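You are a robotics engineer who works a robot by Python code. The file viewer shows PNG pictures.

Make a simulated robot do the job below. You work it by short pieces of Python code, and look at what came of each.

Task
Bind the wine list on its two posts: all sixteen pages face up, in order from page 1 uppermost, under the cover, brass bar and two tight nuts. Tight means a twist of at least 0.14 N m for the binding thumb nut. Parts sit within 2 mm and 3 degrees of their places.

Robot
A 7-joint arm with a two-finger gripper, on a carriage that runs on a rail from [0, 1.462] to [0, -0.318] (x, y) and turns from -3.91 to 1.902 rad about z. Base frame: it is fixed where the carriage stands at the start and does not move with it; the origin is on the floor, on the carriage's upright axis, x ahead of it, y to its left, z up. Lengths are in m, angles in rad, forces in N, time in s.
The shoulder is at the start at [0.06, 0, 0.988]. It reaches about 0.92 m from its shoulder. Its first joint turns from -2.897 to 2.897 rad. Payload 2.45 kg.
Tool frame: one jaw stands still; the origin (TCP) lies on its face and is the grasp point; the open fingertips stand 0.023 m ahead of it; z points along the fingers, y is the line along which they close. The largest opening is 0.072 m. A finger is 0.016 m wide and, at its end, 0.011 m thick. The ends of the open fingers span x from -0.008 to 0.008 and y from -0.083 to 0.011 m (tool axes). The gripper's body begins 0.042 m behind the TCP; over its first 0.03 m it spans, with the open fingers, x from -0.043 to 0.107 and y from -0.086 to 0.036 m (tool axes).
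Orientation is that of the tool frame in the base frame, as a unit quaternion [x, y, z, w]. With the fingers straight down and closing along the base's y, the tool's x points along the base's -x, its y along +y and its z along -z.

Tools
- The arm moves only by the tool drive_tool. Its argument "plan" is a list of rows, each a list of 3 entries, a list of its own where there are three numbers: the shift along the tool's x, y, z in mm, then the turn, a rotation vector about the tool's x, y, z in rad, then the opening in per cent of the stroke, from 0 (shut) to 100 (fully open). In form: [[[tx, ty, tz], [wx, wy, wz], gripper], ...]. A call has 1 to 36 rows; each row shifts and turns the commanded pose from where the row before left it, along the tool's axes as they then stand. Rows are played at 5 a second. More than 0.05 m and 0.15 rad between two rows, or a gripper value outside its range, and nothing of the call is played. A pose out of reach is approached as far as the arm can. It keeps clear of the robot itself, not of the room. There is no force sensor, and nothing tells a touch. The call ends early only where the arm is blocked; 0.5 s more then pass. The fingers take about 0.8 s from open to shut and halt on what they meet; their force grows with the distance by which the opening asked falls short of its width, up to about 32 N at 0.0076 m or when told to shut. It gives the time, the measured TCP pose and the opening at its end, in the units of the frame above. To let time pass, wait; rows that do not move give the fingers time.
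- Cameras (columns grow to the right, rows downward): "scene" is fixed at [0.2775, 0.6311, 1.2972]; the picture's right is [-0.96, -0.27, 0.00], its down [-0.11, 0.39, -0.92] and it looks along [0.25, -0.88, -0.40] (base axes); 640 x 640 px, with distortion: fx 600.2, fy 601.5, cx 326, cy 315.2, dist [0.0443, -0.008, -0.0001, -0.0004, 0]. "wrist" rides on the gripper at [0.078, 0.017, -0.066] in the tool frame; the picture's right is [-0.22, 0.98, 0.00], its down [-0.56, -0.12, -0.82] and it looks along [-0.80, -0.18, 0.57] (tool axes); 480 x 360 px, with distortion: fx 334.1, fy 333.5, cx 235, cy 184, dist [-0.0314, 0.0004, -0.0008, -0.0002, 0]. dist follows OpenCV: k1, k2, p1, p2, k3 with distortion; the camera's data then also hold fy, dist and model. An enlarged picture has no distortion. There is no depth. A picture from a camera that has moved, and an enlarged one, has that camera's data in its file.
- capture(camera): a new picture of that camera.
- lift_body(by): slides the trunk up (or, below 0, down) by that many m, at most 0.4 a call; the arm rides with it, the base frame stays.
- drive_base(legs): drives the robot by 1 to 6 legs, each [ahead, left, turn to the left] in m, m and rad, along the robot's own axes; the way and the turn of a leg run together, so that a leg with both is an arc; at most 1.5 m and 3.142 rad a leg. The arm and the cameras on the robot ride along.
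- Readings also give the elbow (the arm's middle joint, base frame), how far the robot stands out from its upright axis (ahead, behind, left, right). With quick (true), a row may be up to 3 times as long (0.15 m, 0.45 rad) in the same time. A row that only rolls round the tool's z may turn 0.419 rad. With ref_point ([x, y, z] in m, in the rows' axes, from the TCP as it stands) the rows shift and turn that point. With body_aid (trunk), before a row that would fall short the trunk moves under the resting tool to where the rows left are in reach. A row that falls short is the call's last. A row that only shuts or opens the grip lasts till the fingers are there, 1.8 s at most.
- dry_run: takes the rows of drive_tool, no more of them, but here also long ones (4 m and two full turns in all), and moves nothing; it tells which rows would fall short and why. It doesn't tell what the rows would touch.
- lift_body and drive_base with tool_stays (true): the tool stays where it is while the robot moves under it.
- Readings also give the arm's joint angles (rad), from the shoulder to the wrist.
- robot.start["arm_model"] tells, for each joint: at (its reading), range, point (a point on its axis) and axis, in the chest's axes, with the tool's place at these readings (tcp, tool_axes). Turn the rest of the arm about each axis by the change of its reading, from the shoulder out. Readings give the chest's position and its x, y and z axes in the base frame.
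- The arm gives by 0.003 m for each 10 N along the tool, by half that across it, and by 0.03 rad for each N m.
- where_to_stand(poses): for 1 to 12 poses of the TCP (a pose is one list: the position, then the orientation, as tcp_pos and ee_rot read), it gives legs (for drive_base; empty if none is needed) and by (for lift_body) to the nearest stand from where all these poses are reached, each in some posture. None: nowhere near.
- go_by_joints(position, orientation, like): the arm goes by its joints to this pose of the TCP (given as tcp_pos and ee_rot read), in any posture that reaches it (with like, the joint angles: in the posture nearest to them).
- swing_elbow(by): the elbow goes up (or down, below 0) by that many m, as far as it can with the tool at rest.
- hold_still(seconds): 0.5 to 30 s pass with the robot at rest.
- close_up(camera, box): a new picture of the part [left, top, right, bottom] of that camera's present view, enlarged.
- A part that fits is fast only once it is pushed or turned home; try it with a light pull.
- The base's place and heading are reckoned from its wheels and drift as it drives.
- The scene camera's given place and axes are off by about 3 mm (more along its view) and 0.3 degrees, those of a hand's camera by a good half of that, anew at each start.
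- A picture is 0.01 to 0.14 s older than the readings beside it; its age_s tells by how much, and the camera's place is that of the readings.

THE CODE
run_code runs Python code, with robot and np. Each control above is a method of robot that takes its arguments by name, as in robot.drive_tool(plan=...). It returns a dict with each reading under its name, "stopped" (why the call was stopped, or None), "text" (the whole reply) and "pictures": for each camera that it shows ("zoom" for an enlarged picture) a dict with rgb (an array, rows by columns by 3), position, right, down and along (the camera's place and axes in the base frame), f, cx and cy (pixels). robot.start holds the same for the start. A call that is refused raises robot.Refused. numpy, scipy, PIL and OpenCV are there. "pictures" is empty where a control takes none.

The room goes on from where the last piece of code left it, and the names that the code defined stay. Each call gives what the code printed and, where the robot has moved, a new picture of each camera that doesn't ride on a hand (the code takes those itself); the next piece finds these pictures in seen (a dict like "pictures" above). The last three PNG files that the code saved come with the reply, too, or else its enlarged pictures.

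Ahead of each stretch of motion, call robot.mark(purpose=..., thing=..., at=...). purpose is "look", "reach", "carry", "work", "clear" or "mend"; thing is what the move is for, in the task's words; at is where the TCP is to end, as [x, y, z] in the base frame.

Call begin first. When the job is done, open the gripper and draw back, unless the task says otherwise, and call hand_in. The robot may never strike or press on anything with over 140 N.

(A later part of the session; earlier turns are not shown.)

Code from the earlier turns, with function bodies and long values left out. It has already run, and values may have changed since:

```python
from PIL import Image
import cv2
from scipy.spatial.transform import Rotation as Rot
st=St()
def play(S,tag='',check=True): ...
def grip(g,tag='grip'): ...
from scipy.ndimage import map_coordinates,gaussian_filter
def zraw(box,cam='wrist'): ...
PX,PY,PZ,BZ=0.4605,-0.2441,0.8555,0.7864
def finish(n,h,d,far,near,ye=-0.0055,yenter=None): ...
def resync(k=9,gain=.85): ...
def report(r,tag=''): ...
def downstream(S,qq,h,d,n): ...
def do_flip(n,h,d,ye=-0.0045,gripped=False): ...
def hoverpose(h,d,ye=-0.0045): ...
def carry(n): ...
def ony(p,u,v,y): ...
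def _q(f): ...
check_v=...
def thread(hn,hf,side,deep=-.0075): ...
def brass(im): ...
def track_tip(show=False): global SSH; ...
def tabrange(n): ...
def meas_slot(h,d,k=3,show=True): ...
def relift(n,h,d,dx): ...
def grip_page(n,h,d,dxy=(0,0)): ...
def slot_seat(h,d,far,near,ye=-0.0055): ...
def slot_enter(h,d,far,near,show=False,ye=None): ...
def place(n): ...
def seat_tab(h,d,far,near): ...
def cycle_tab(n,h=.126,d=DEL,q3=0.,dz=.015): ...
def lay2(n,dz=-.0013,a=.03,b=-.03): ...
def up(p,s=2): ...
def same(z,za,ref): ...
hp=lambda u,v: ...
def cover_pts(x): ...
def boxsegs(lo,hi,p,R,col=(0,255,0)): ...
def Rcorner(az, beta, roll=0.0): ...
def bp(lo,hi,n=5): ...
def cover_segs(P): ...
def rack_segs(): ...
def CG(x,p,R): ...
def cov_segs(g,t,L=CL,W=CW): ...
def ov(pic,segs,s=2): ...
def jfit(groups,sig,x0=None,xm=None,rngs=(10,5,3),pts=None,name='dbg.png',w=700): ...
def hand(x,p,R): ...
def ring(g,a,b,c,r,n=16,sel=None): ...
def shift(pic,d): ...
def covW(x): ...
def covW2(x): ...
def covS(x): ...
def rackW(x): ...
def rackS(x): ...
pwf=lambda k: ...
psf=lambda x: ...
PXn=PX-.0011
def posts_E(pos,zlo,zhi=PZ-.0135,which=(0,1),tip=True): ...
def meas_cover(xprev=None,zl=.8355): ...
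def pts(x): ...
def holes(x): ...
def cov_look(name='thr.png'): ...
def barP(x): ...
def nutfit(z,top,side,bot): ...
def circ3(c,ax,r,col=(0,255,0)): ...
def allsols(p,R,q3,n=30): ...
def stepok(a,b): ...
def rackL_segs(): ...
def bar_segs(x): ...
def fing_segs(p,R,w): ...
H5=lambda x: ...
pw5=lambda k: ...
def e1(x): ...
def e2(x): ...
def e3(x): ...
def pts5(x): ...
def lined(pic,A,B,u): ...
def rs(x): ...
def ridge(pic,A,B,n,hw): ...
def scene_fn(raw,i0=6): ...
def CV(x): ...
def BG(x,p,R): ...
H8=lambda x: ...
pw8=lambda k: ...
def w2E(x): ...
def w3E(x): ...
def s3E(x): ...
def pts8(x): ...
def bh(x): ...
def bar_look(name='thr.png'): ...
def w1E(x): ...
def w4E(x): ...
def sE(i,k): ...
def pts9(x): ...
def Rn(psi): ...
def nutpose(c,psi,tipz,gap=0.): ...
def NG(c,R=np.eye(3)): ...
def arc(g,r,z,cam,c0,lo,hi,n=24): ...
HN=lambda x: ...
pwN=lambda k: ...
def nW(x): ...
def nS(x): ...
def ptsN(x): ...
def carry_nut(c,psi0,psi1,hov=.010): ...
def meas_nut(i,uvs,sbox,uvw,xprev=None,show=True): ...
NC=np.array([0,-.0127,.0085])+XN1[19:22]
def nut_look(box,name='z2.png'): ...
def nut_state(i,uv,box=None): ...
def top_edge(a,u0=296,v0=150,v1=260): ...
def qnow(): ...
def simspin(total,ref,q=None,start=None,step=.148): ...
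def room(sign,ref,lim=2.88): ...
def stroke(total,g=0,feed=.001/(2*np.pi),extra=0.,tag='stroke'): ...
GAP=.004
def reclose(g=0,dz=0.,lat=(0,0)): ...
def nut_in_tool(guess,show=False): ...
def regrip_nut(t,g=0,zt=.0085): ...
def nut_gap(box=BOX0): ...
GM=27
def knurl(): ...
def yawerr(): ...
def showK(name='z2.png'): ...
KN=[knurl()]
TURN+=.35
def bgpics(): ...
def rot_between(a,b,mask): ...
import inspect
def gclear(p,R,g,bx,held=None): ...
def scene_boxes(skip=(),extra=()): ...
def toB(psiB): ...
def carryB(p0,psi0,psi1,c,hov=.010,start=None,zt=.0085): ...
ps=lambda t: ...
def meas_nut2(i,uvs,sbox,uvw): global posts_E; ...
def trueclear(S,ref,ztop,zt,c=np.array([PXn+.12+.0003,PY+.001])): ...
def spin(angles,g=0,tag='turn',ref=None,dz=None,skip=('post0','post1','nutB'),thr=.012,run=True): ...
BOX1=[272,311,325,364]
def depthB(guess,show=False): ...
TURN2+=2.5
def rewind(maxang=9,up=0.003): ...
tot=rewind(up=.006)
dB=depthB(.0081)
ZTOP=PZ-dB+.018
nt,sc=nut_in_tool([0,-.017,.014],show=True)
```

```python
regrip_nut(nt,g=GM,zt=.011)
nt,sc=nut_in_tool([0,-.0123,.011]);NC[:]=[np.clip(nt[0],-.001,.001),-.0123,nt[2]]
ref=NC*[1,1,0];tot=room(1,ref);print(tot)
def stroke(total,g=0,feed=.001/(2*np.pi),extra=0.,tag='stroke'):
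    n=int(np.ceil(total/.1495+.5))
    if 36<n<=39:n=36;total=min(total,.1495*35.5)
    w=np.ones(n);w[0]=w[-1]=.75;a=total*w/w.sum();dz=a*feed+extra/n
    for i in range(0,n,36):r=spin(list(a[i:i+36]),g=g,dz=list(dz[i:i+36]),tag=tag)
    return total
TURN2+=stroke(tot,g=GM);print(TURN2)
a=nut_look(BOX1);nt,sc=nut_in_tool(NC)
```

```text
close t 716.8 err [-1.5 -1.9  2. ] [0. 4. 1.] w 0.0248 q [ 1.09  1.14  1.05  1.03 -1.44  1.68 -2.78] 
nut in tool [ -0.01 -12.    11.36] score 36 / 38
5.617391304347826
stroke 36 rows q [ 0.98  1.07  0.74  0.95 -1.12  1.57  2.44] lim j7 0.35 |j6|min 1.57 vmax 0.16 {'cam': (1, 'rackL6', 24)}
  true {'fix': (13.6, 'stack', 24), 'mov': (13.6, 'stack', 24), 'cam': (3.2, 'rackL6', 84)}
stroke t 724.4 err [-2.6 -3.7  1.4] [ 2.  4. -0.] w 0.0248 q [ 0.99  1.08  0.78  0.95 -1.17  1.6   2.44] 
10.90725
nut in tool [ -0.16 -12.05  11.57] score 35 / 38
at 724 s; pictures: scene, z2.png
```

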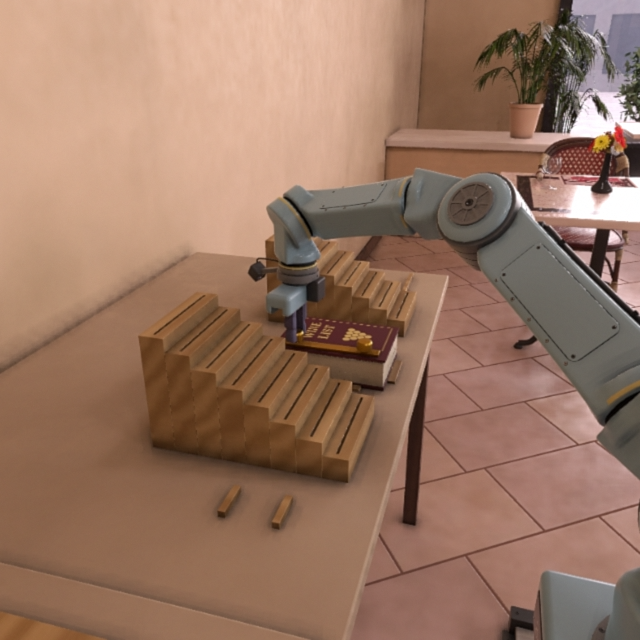

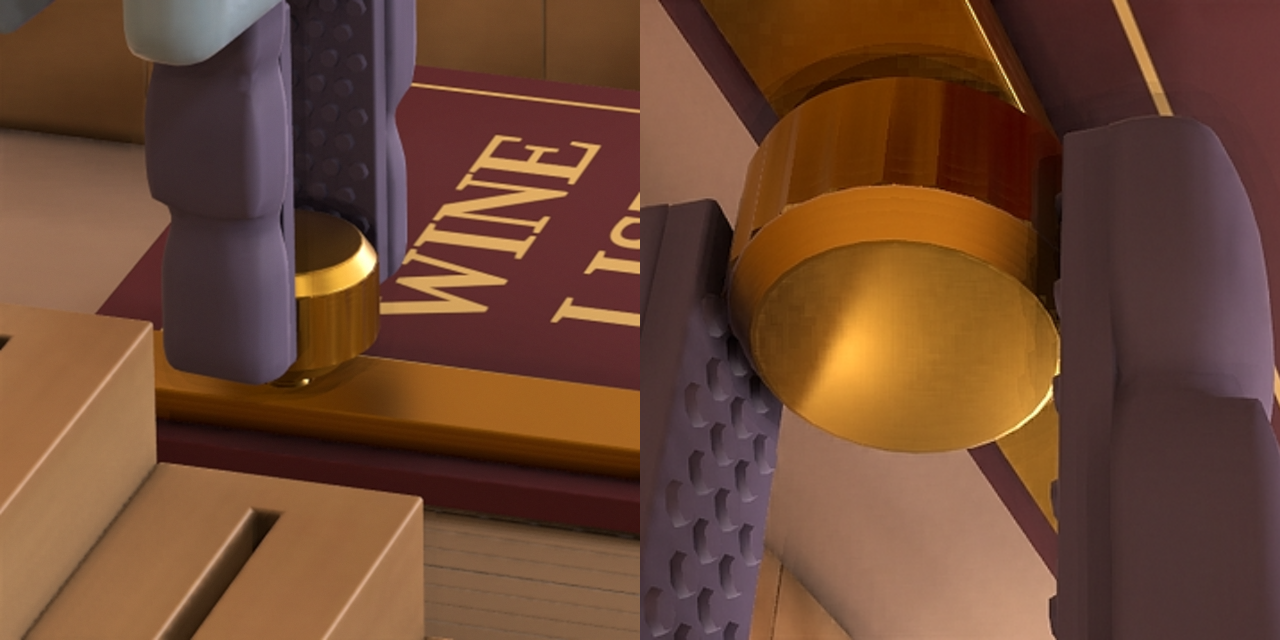

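```python
def showlog(n):
    for l in st.log[-n:]:
        tag,p,R,tp,er,q=l;c=p+R@[0,-.0121,0];cr=np.array(tp)+Rot.from_quat(er).as_matrix()@[0,-.0121,0]
        print(tag,'psi %.2f'%(np.arctan2(R[1,0],R[0,0])%(2*np.pi)),'cmd',((c-[PXn+.12,PY,PZ])*1000).round(1),'read',((cr-[PXn+.12,PY,PZ])*1000).round(1))
ZTOP-=.00085
tot=rewind(up=.006);print(tot)
showlog(10)
dB=depthB(.0089);ZTOP=PZ-dB+.018
nt,sc=nut_in_tool([0,-.017,.016],show=False);a=nut_look(BOX1)
```

```text
back 77 rows q [ 1.11  1.14  1.07  1.04 -1.45  1.69 -2.79] lim j7 0.21 |j6|min 1.62 vmax 0.09 {'cam': (4, 'rackL6', 23)}
  true {'cam': (5.8, 'rackL6', 87)}
open t 725.3 err [-2.3 -3.2  1.7] [ 2.  2. -0.] w 0.0358 q [ 0.98  1.08  0.77  0.92 -1.17  1.62  2.41] 
back t 728.7 err [-1.3 -1.3  2.1] [4. 7. 1.] w 0.0358 q [ 1.11  1.14  1.08  1.03 -1.47  1.71 -2.8 ] 
5.321739130434782
hoverNutB psi 5.15 cmd [ 2.   2.8 36.6] read [ 0.2  2.1 37.7]
onPost psi 5.15 cmd [ 1.5  3.8 18.8] read [ 0.3  2.4 20.5]
stroke psi 2.05 cmd [ 1.5  2.9 17.1] read [-0.5  0.6 20.3]
stroke psi 5.83 cmd [ 1.2  3.7 17.1] read [-0.6  1.4 19.8]
open psi 5.83 cmd [-1.  -0.8 23.1] read [-2.9 -2.4 24.7]
back psi 5.17 cmd [-3.   1.6 23.1] read [-6.1  1.  24.1]
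close psi 5.17 cmd [ 1.5  3.  20.9] read [-0.   1.1 22.9]
stroke psi 6.14 cmd [ 1.6  2.9 20.1] read [-1.  -0.8 21.5]
open psi 6.14 cmd [ 0.9 -2.1 26.1] read [-1.3 -5.2 27.8]
back psi 5.18 cmd [-3.   0.7 26.1] read [-4.3 -0.5 28.1]
nut dx 0.07 depth [8.83 8.94 8.83]
nut in tool [  0.12 -16.66  18.62] score 36 / 40
at 729 s; pictures: scene, z2.png
```

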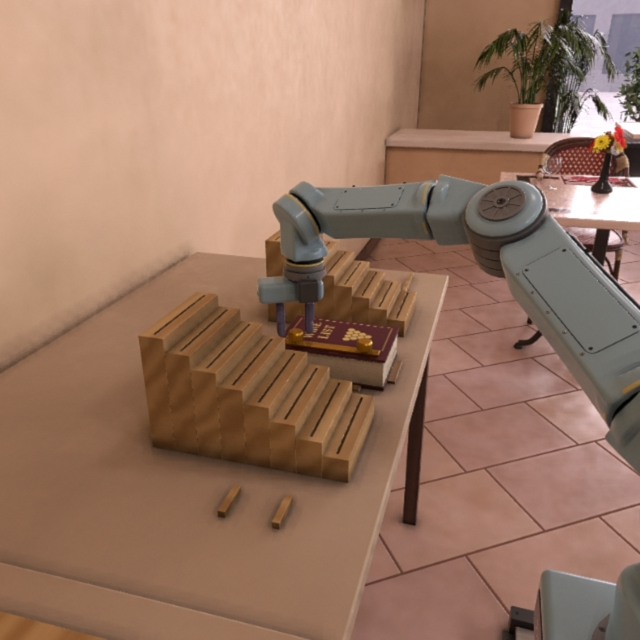

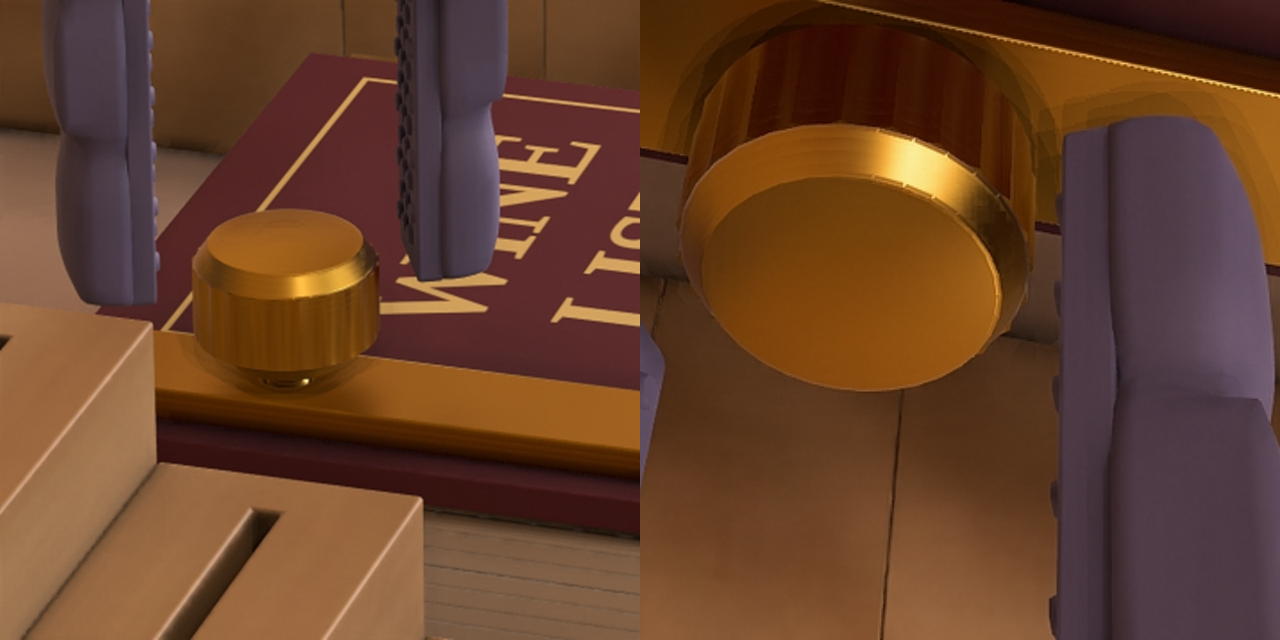

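```python
def cyc(zt):
    global nt,TURN2,ZTOP,dB
    regrip_nut(nt,g=GM,zt=zt)
    nt,sc=nut_in_tool([0,-.0123,zt]);assert sc>.7 and abs(nt[0])<.002 and abs(nt[2]-zt)<.002;NC[:]=[np.clip(nt[0],-.001,.001),-.0123,nt[2]]
    tot=stroke(room(1,NC*[1,1,0]),g=GM);TURN2+=tot;ZTOP-=tot/6283;print('TURN2',TURN2)
    rewind(up=.005)
    dB=depthB(PZ+.018-ZTOP);ZTOP=PZ-dB+.018
    nt,sc=nut_in_tool([0,-.017,zt+.006],box=[100,35,300,185]);a=nut_look(BOX1)
cyc(.012)
```

```text
close t 729.9 err [-2.1 -2.5  1. ] [3. 5. 1.] w 0.025 q [ 1.1   1.15  1.08  1.03 -1.47  1.7  -2.79] 
nut in tool [ -0.08 -12.08  12.05] score 35 / 38
stroke 36 rows q [ 1.    1.1   0.83  0.95 -1.22  1.61  2.45] lim j7 0.34 |j6|min 1.61 vmax 0.16 {'fix': (12, 'stack', 35), 'mov': (12, 'stack', 35), 'cam': (1, 'rackL6', 24)}
  true {'fix': (13.5, 'stack', 8), 'mov': (13.5, 'stack', 8), 'cam': (2.9, 'rackL6', 85)}
stroke t 737.5 err [-1.7 -1.2  2.7] [  0.   2. -13.] w 0.025 q [ 1.01  1.09  0.84  0.95 -1.22  1.61  2.46] 
TURN2 16.2145
back 77 rows q [ 1.11  1.15  1.09  1.04 -1.47  1.7  -2.8 ] lim j7 0.20 |j6|min 1.64 vmax 0.10 {'cam': (2, 'rackL6', 23)}
  true {'cam': (4.9, 'rackL6', 88)}
open t 738.2 err [-3.4 -1.4  1.8] [ 0.  0. -3.] w 0.0357 q [ 1.    1.09  0.83  0.92 -1.22  1.64  2.42] 
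back t 741.7 err [-1.5 -1.7  3. ] [2. 3. 0.] w 0.0357 q [ 1.12  1.15  1.1   1.04 -1.48  1.71 -2.81] 
nut dx 0.13 depth [9.74 9.74 9.67]
nut in tool [ -0.15 -17.79  17.52] score 35 / 40
at 742 s; pictures: scene, z2.png
```

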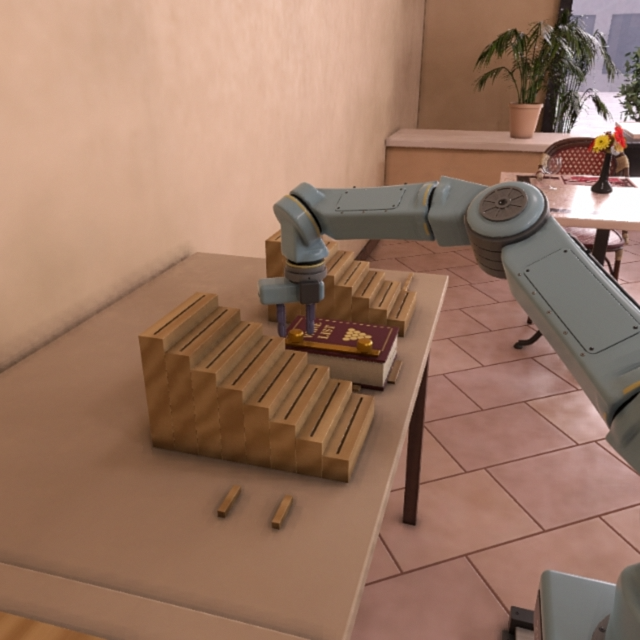

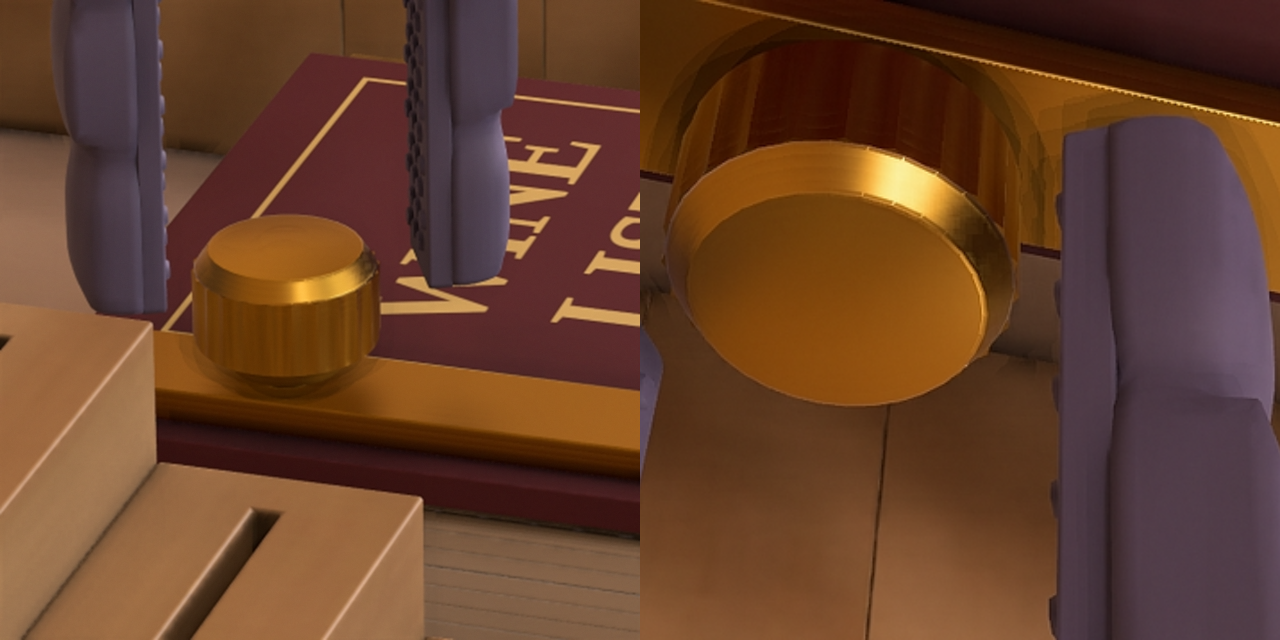

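```python
cyc(.013)
```

```text
close t 742.5 err [-2.2 -1.6  3.1] [1. 2. 0.] w 0.0252 q [ 1.1   1.15  1.09  1.03 -1.48  1.7  -2.8 ] 
nut in tool [  0.71 -12.29  12.91] score 36 / 38
stroke 36 rows q [ 1.02  1.11  0.87  0.95 -1.26  1.62  2.44] lim j7 0.33 |j6|min 1.62 vmax 0.16 {'fix': (11, 'stack', 35), 'mov': (11, 'stack', 35), 'cam': (1, 'rackL6', 24)}
  true {'fix': (13.4, 'stack', -6), 'mov': (13.4, 'stack', -6), 'cam': (3.9, 'rackL6', 86)}
stroke t 750.1 err [-2.5 -1.   2.4] [ 2.  4. -7.] w 0.0252 q [ 1.02  1.11  0.87  0.95 -1.26  1.64  2.44] 
TURN2 21.52175
back 77 rows q [ 1.11  1.15  1.1   1.04 -1.48  1.7  -2.81] lim j7 0.19 |j6|min 1.65 vmax 0.10 {'cam': (2, 'rackL6', 23)}
  true {'cam': (5.6, 'rackL6', 89)}
open t 751.0 err [-1.4 -0.5  3.8] [ 2.  4. -7.] w 0.0364 q [ 1.01  1.11  0.86  0.92 -1.26  1.66  2.41] 
back t 754.5 err [-4.  -1.6  3.2] [ 0.  4. -7.] w 0.0364 q [ 1.11  1.14  1.09  1.04 -1.47  1.7  -2.81] 
nut dx 0.12 depth [10.42 10.57 10.43]
nut in tool [  0.64 -17.84  18.33] score 34 / 40
at 754 s; pictures: scene, z2.png
```

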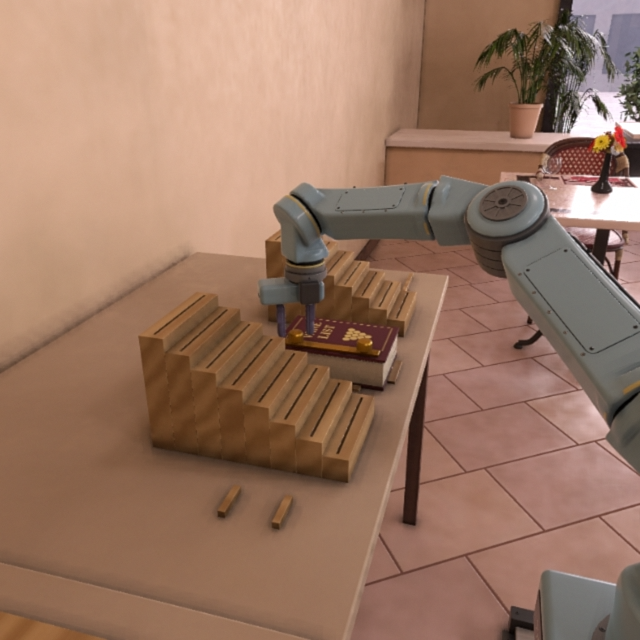

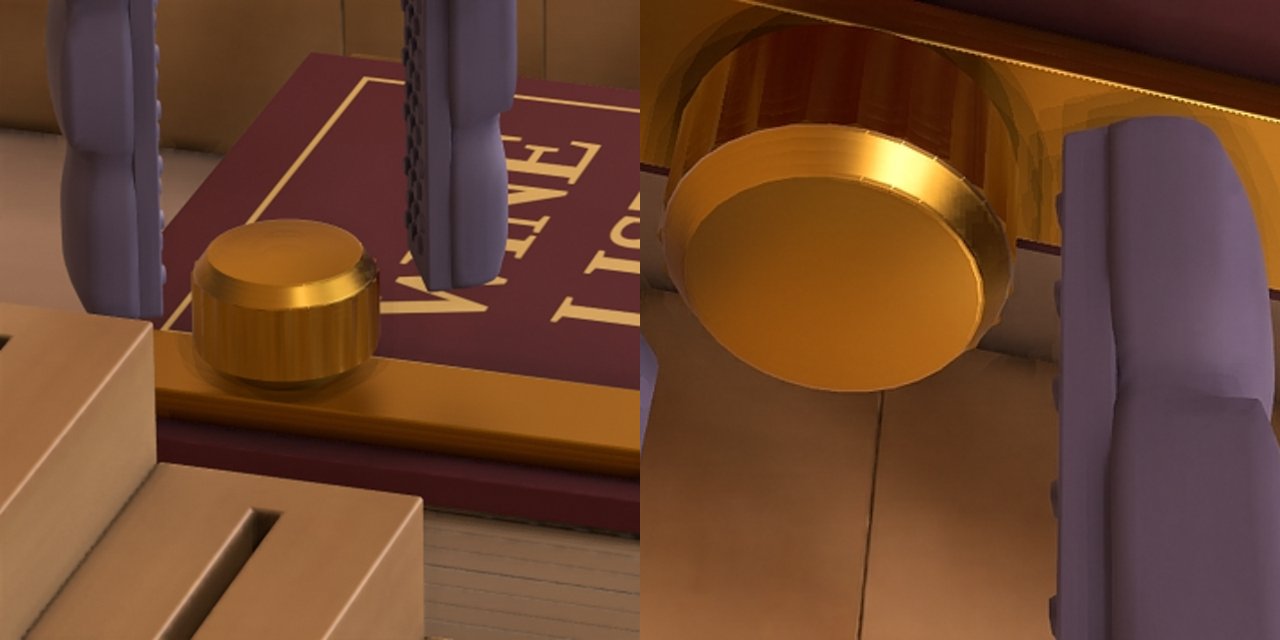

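```python
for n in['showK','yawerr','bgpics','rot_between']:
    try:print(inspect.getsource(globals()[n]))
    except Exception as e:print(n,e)
print(type(KN),len(KN),TURN)
showK()
```

```text
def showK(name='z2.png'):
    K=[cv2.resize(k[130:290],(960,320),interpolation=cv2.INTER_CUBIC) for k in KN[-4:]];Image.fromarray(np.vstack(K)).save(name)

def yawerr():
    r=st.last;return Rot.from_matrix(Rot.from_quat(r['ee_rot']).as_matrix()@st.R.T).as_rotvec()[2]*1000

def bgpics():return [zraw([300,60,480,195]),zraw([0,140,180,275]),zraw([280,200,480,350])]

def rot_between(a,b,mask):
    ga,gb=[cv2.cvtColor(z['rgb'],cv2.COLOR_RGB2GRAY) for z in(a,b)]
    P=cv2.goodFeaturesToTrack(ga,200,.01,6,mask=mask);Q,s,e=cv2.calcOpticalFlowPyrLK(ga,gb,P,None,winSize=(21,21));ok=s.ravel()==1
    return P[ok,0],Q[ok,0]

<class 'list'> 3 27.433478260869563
at 754 s; pictures: z2.png
```

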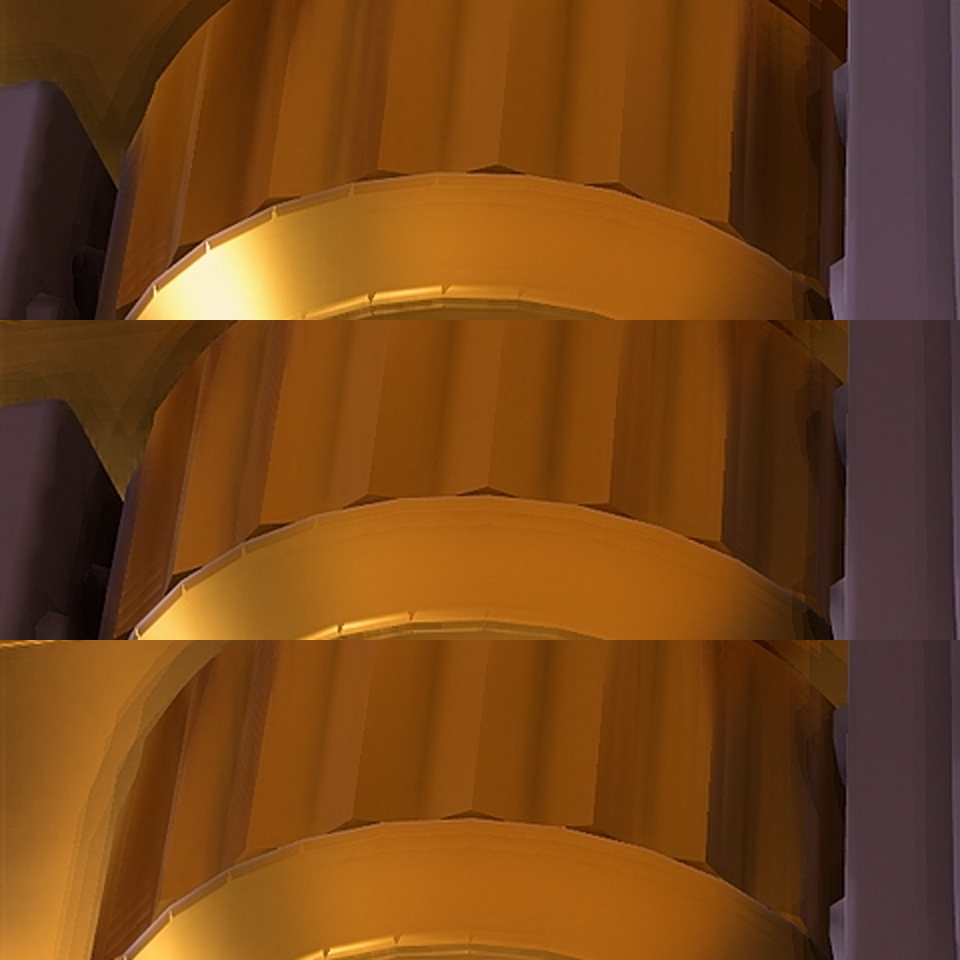

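```python
regrip_nut(nt,g=GM,zt=.0133)
nt,sc=nut_in_tool([0,-.0123,.0133]);assert sc>.7 and abs(nt[0])<.002;NC[:]=[np.clip(nt[0],-.001,.001),-.0123,nt[2]]
KB=[zraw([153,58,243,125])['rgb']]
tot=stroke(4.45,g=GM,extra=-.0001);TURN2+=tot
KB.append(zraw([153,58,243,125])['rgb'])
def showB(name='z2.png'):
    K=[cv2.resize(k[110:290],(960,360),interpolation=cv2.INTER_CUBIC) for k in KB[-3:]];Image.fromarray(np.vstack(K)).save(name)
showB();print(yawerr());a=nut_look(BOX1,'z.png')
```

```text
close t 755.2 err [-3.  -1.6  3.6] [ 0.  4. -7.] w 0.0254 q [ 1.1   1.15  1.08  1.03 -1.48  1.7  -2.81] 
nut in tool [  0.1  -12.23  13.5 ] score 33 / 38
stroke 31 rows q [ 0.99  1.14  0.89  0.9  -1.3   1.66  1.56] lim j7 0.31 |j6|min 1.65 vmax 0.15 {'fix': (11, 'stack', 30), 'mov': (11, 'stack', 30), 'cam': (0, 'rackL6', 25)}
  true {'fix': (13.6, 'stack', 75), 'mov': (13.6, 'stack', 75), 'cam': (3.3, 'rackL6', 83)}
stroke t 762.0 err [-1.3 -1.1  3.3] [ 4.  1. -5.] w 0.0244 q [ 1.    1.14  0.91  0.9  -1.32  1.68  1.56] 
-4.675946232602435
at 762 s; pictures: scene, z2.png, z.png
```

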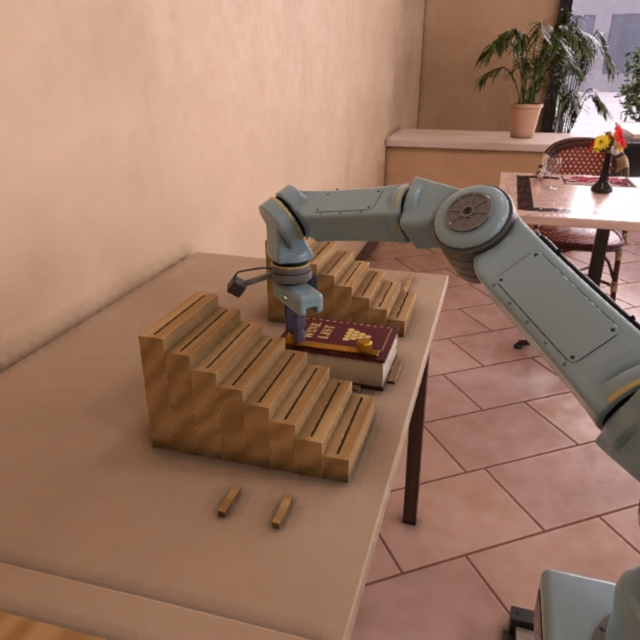

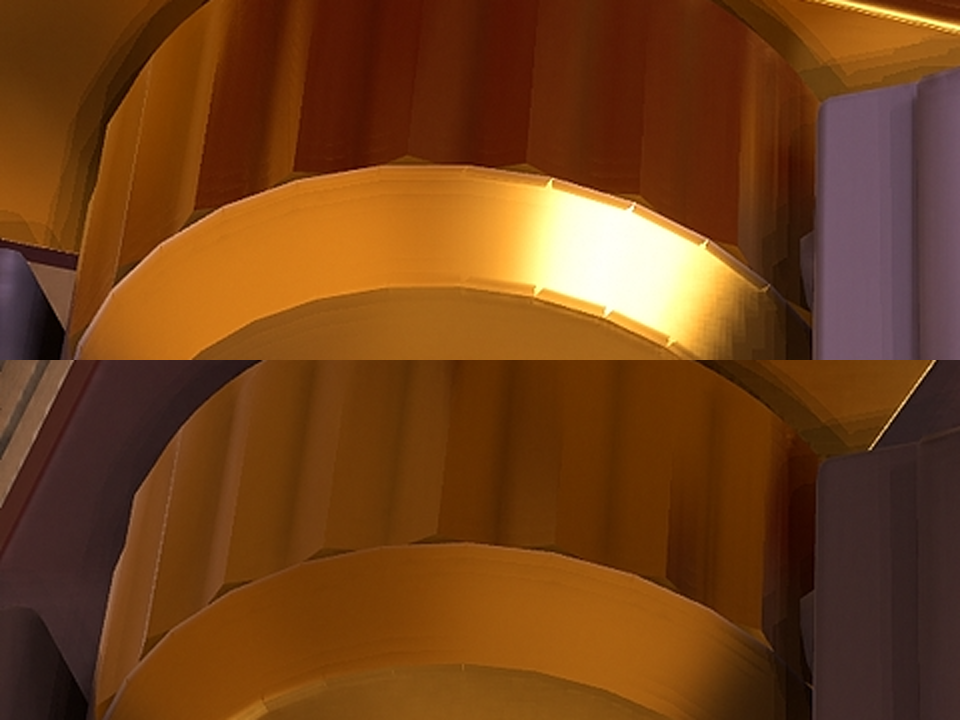

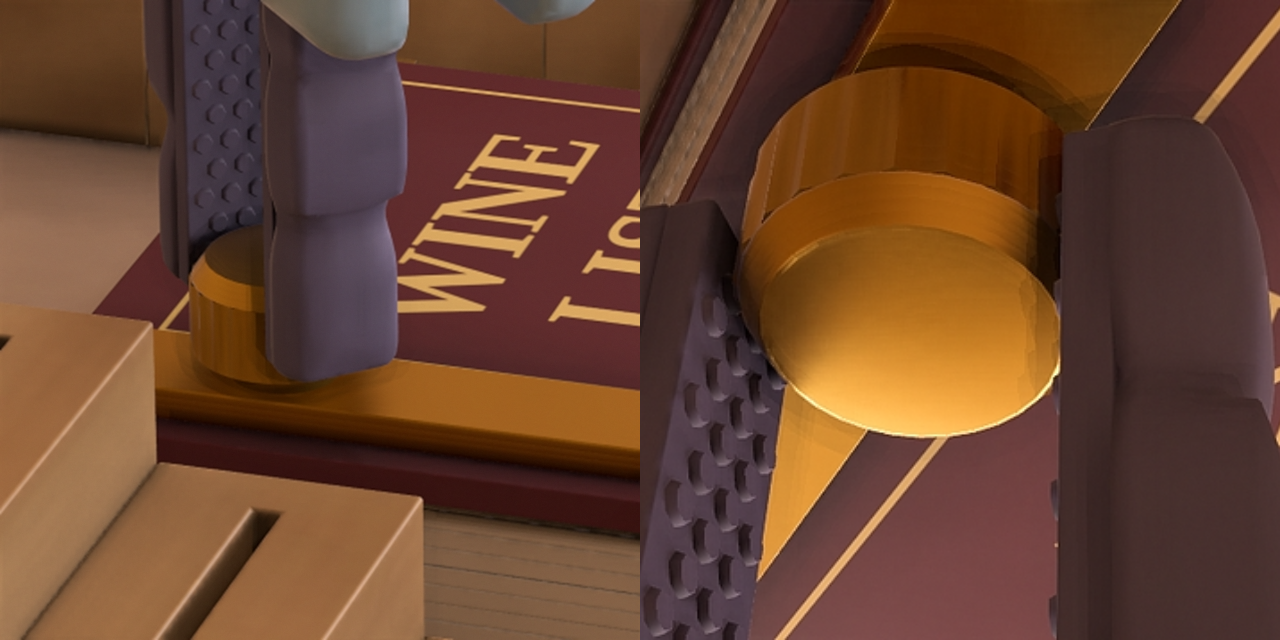

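```python
tot=stroke(.785,g=GM);TURN2+=tot
KB.append(zraw([153,58,243,125])['rgb']);showB();print(yawerr(),TURN2);a=nut_look(BOX1,'z.png')
```

```text
stroke 6 rows q [ 1.01  1.12  0.87  0.94 -1.27  1.63  2.35] lim j7 0.65 |j6|min 1.63 vmax 0.15 {'fix': (11, 'stack', 5), 'mov': (11, 'stack', 5)}
  true {'fix': (14.1, 'stack', 29), 'mov': (14.1, 'stack', 29)}
stroke t 763.5 err [-1.8 -0.9  4. ] [ 0.  6. -2.] w 0.0244 q [ 1.01  1.12  0.89  0.93 -1.3   1.66  2.34] 
-1.857225563281169 26.75675
at 764 s; pictures: scene, z2.png, z.png
```

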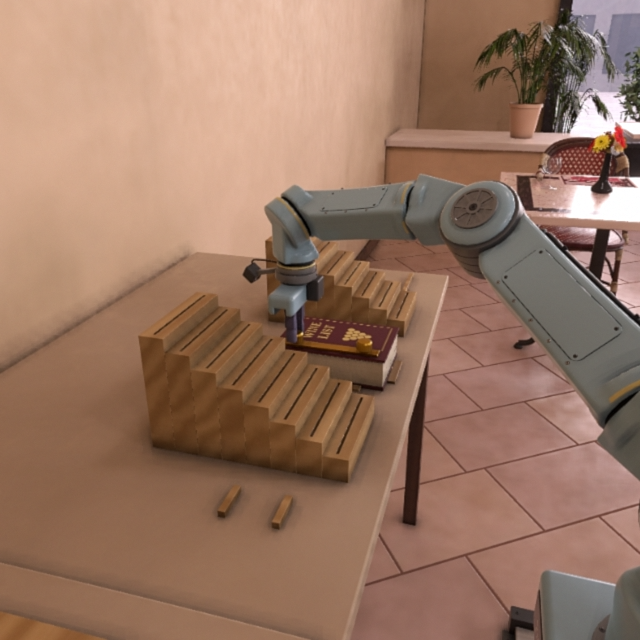

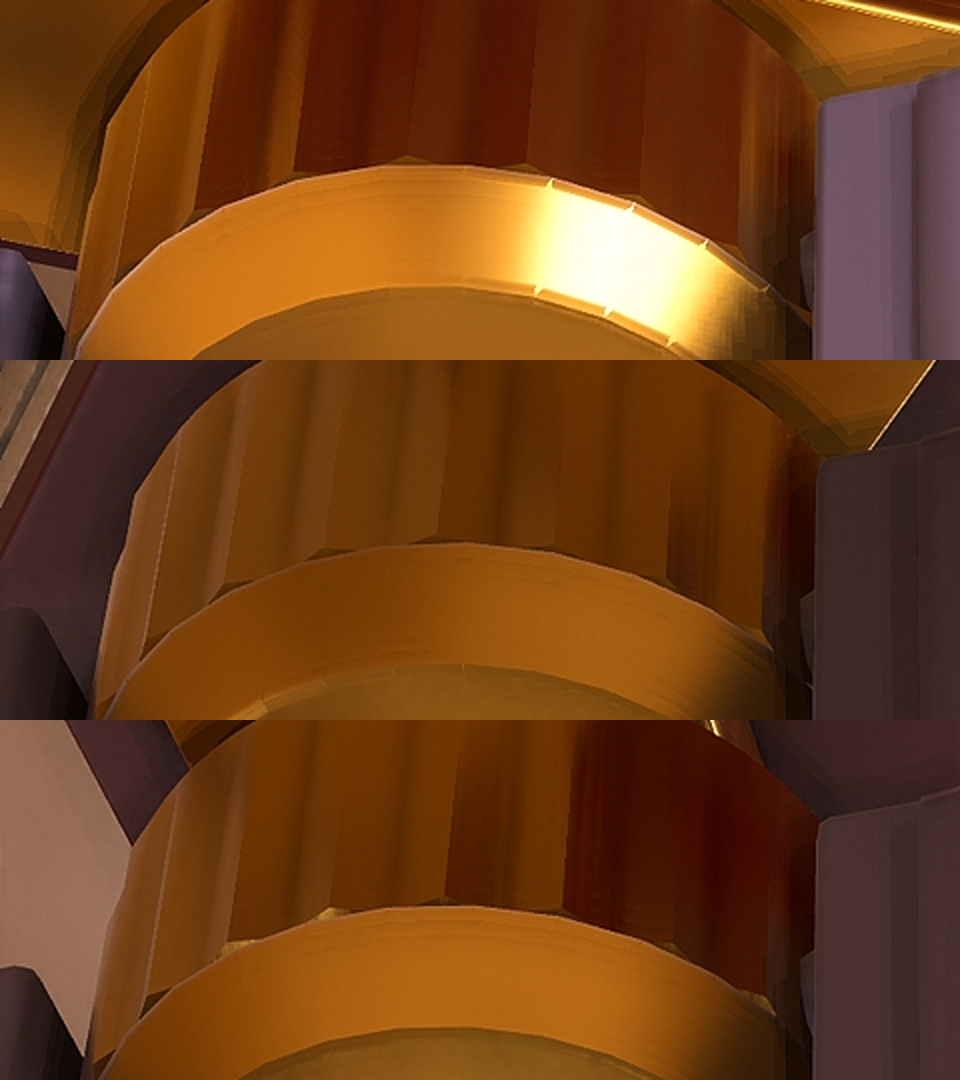

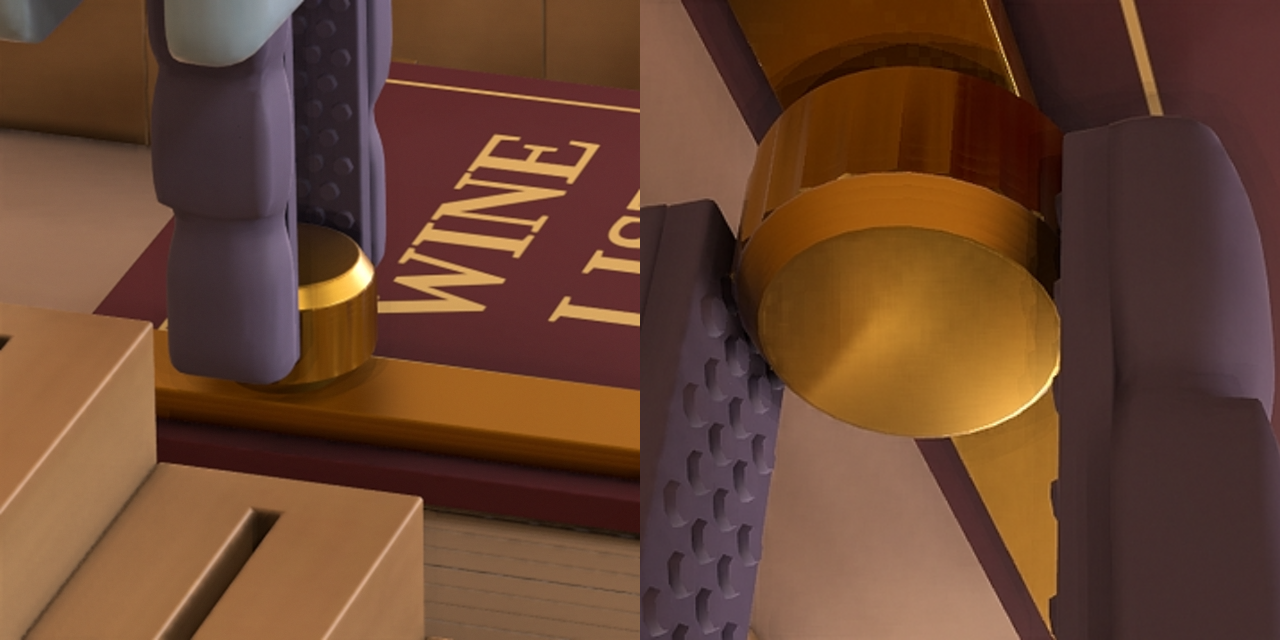

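```python
def enh(k):
    g=np.log(k.astype(float).sum(2)+30);g=cv2.resize(g,None,fx=2,fy=2,interpolation=cv2.INTER_CUBIC)
    h=gaussian_filter(g,1.2)-gaussian_filter(g,7);return np.clip(128+h*1500,0,255).astype(np.uint8)
Image.fromarray(np.vstack([enh(k)[330:640] for k in KB])).save('z.png')
for l in st.log[-40:]:
    if l[0] in('stroke','snug','open','close'):
        print(l[0],'psi %.2f'%(np.arctan2(l[2][1,0],l[2][0,0])%(2*np.pi)),(Rot.from_matrix(Rot.from_quat(l[4]).as_matrix()@l[2].T).as_rotvec()*1000).round(0))
```

```text
close psi 5.26 [ 3.  5. 10.]
stroke psi 0.04 [2. 2. 6.]
stroke psi 5.78 [2. 1. 6.]
open psi 5.78 [2. 1. 6.]
close psi 5.41 [ 4.  3. 11.]
stroke psi 0.19 [-2. -0. -0.]
stroke psi 5.78 [-4.  1. -0.]
open psi 5.78 [ 3.  3. -0.]
close psi 5.09 [1. 2. 5.]
stroke psi 1.99 [ 1. -3.  8.]
snug psi 1.64 [ 4.  2. 12.]
open psi 1.64 [ 4.  4. -2.]
close psi 2.60 [1. 2. 1.]
stroke psi 2.05 [-4.  0. -4.]
stroke psi 5.83 [ 2. -0.  2.]
open psi 5.83 [ 2. -0.  2.]
close psi 5.17 [0. 4. 1.]
stroke psi 6.14 [ 2.  4. -0.]
open psi 6.14 [ 2.  2. -0.]
close psi 5.18 [3. 5. 1.]
stroke psi 6.16 [  0.   2. -13.]
open psi 6.16 [ 0.  0. -3.]
close psi 5.20 [1. 2. 0.]
stroke psi 6.17 [ 2.  4. -7.]
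open psi 6.17 [ 2.  4. -7.]
close psi 5.21 [ 0.  4. -7.]
stroke psi 0.76 [ 4.  1. -5.]
stroke psi 6.26 [ 0.  6. -2.]
at 764 s; pictures: z.png
```

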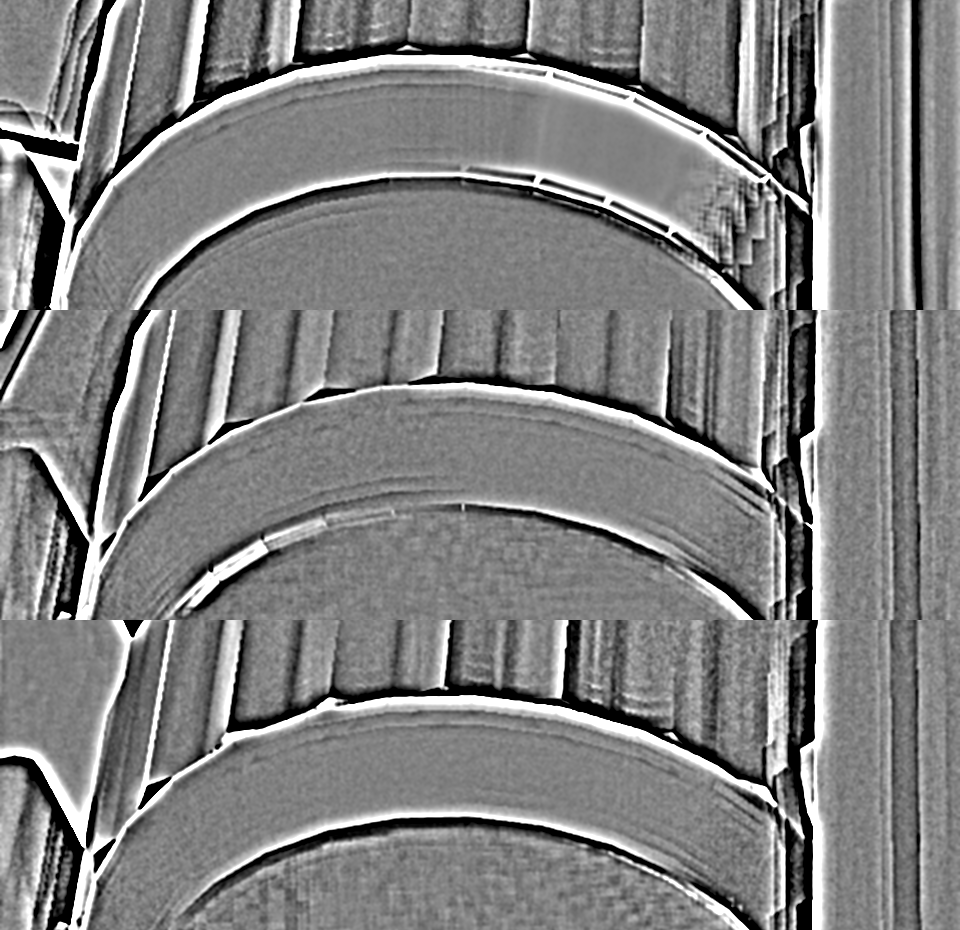

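```python
def edge_track(k,xs,y0f,sign):
    g=gaussian_filter(np.log(k.astype(float).sum(2)+30),(0.8,0.8));gy=np.gradient(g,axis=0)*sign;ys=[]
    for x in xs:
        y0=int(round(y0f(x)));s=gy[y0-5:y0+6,x];i=np.clip(s.argmax(),1,9);d=(s[i-1]-s[i+1])/(2*(s[i-1]-2*s[i]+s[i+1])+1e-9);ys.append(y0-5+i+np.clip(d,-1,1))
    return np.array(ys)
def facets(k,pts,sign,lo,hi):
    pts=np.array(pts,float);pf=np.poly1d(np.polyfit(pts[:,0],pts[:,1],min(4,len(pts)-1)));xs=np.arange(lo,hi)
    for it in range(2):
        ys=edge_track(k,xs,pf,sign);pf=np.poly1d(np.polyfit(xs,ys,4))
    return xs,ys-pf(xs)
im=np.full((900,1200,3),255,np.uint8)
P_=[[(200,102),(300,70),(420,56),(550,73),(700,128)],[(225,432-310),(320,398-310),(465,383-310),(555,392-310),(700,445-310)],[(228,745-620),(330,708-620),(460,697-620),(565,706-620),(700,757-620)]]
for j,(k,P) in enumerate(zip(KB,P_)):
    P=[(x/2,(y+330)/2) for x,y in P];xs,r=facets(k,P,1,110,350)
    cv2.polylines(im,[np.c_[(xs-100)*4.5,150+300*j+r*100].astype(np.int32)],False,(0,0,255),1)
for x in range(100,360,10):cv2.line(im,(int((x-100)*4.5),0),(int((x-100)*4.5),900),(200,200,200),1);cv2.putText(im,str(2*x),(int((x-100)*4.5),12),0,.4,(0,0,0))
Image.fromarray(im).save('z.png')
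```

```text
at 764 s; pictures: z.png
```

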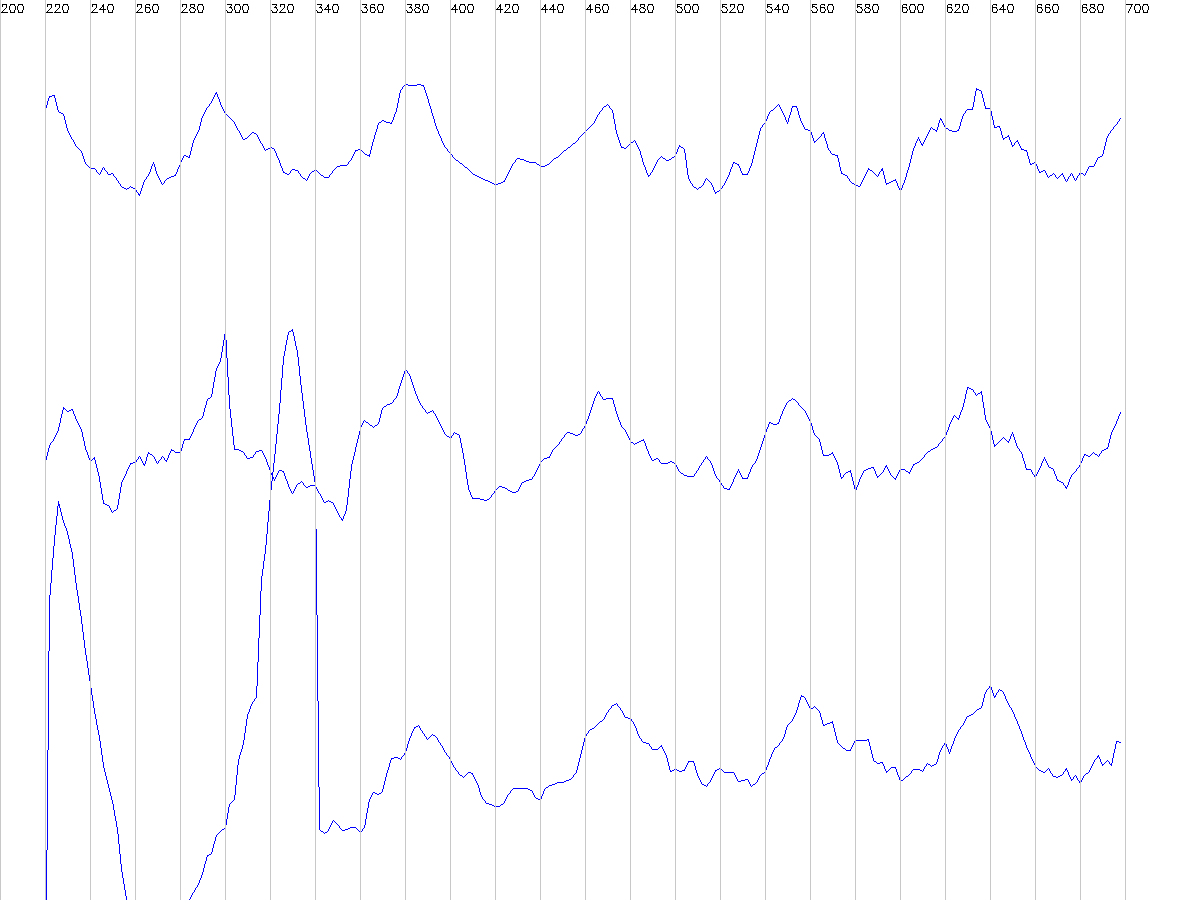

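```python
tot=stroke(.5,g=0);TURN2+=tot
KB.append(zraw([153,58,243,125])['rgb']);print(yawerr(),TURN2);a=nut_look(BOX1,'z2.png')
Image.fromarray(np.vstack([enh(k)[330:640] for k in KB[-3:]])).save('z.png')
```

```text
stroke 4 rows q [ 1.03  1.1   0.87  0.98 -1.25  1.61  2.87] lim j7 0.13 |j6|min 1.61 vmax 0.15 {'fix': (11, 'stack', 3), 'mov': (11, 'stack', 3)}
  true {'fix': (14.1, 'stack', -16), 'mov': (14.1, 'stack', -16)}
stroke t 764.7 err [-3.  -2.4  4.6] [ 2.  6. -4.] w 0.0248 q [ 1.02  1.1   0.87  0.97 -1.25  1.62  2.86] 
-4.151522580888207 27.25675
at 765 s; pictures: scene, z2.png, z.png
```

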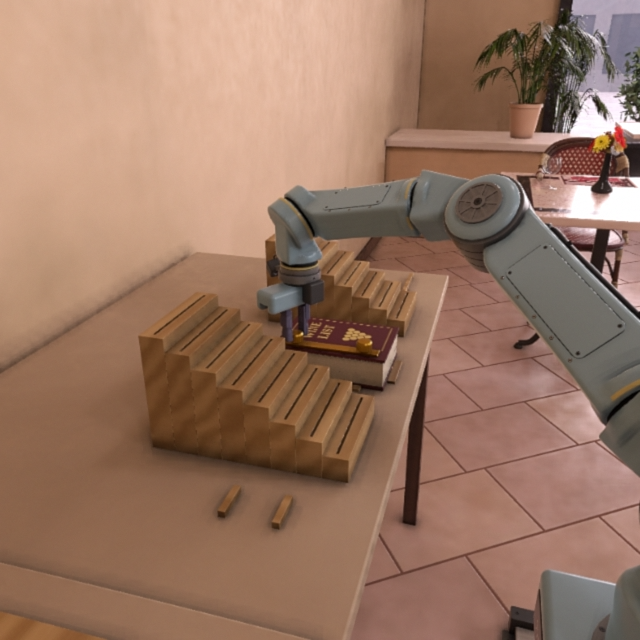

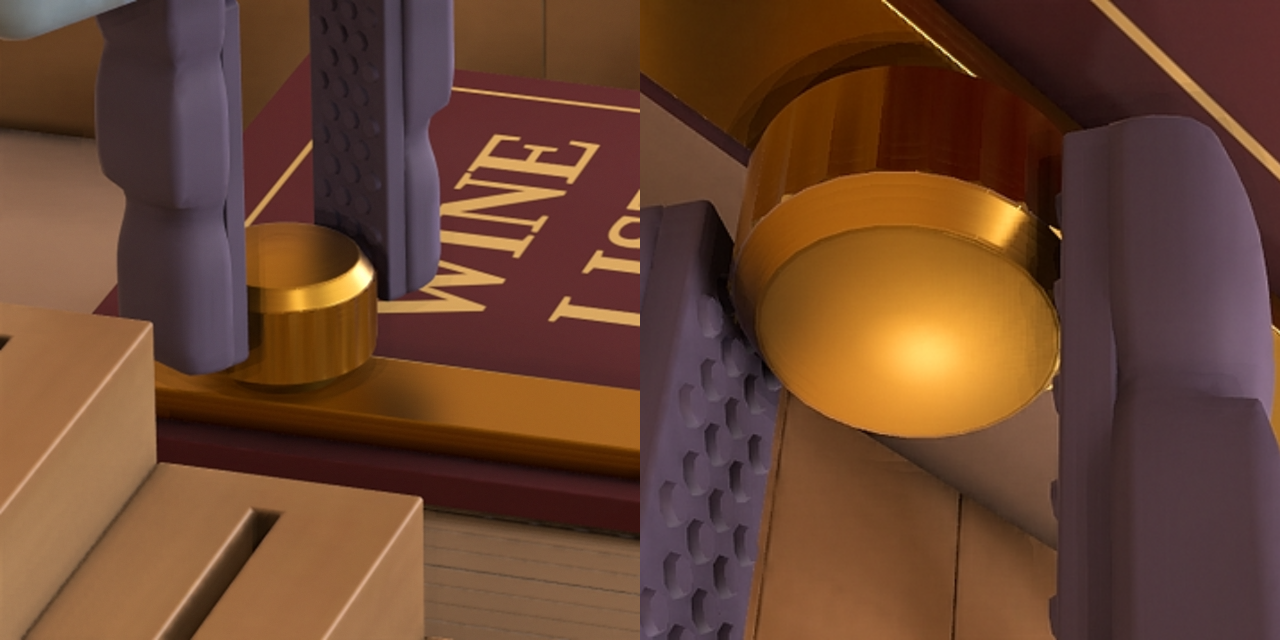

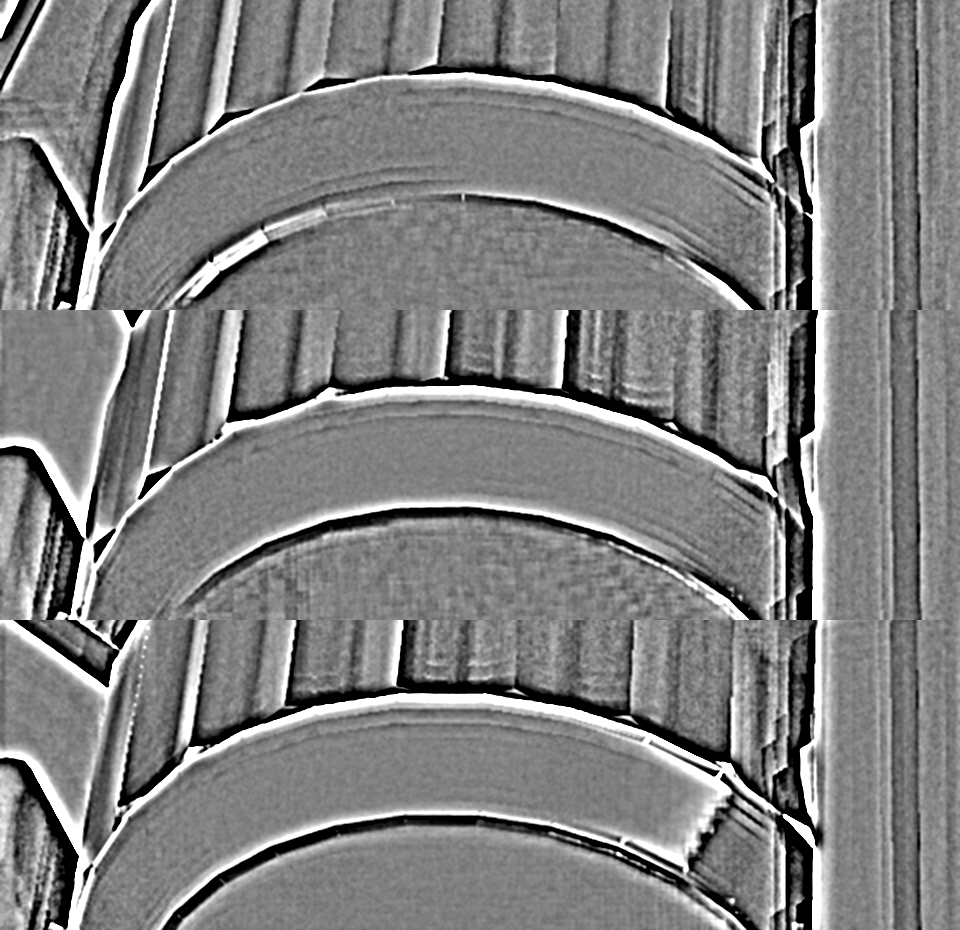

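```python
B0=bgpics();y0=yawerr();e0=np.array(st.last['ee_rot']);q0=qnow()
robot.mark(purpose='clear',thing='second binding thumb nut',at=[float(a) for a in st.p+[0,0,.03]])
grip(47,'open');B1=bgpics();print(y0,yawerr(),(qnow()-q0).round(4))
Image.fromarray(np.vstack([np.hstack([cv2.resize(b['rgb'],(480,360)) for b in B]) for B in(B0,B1)])).save('z.png')
KB.append(zraw([153,58,243,125])['rgb']);Image.fromarray(np.vstack([enh(k)[330:640] for k in KB[-2:]])).save('z2.png')
```

```text
open t 765.4 err [-3.1 -2.7  4.6] [  0.   8. -16.] w 0.0336 q [ 1.02  1.1   0.86  0.97 -1.25  1.62  2.87] 
-4.151522580888207 -16.253936707853427 [ 0.    -0.002 -0.004  0.001 -0.002  0.     0.014]
at 765 s; pictures: scene, z.png, z2.png
```

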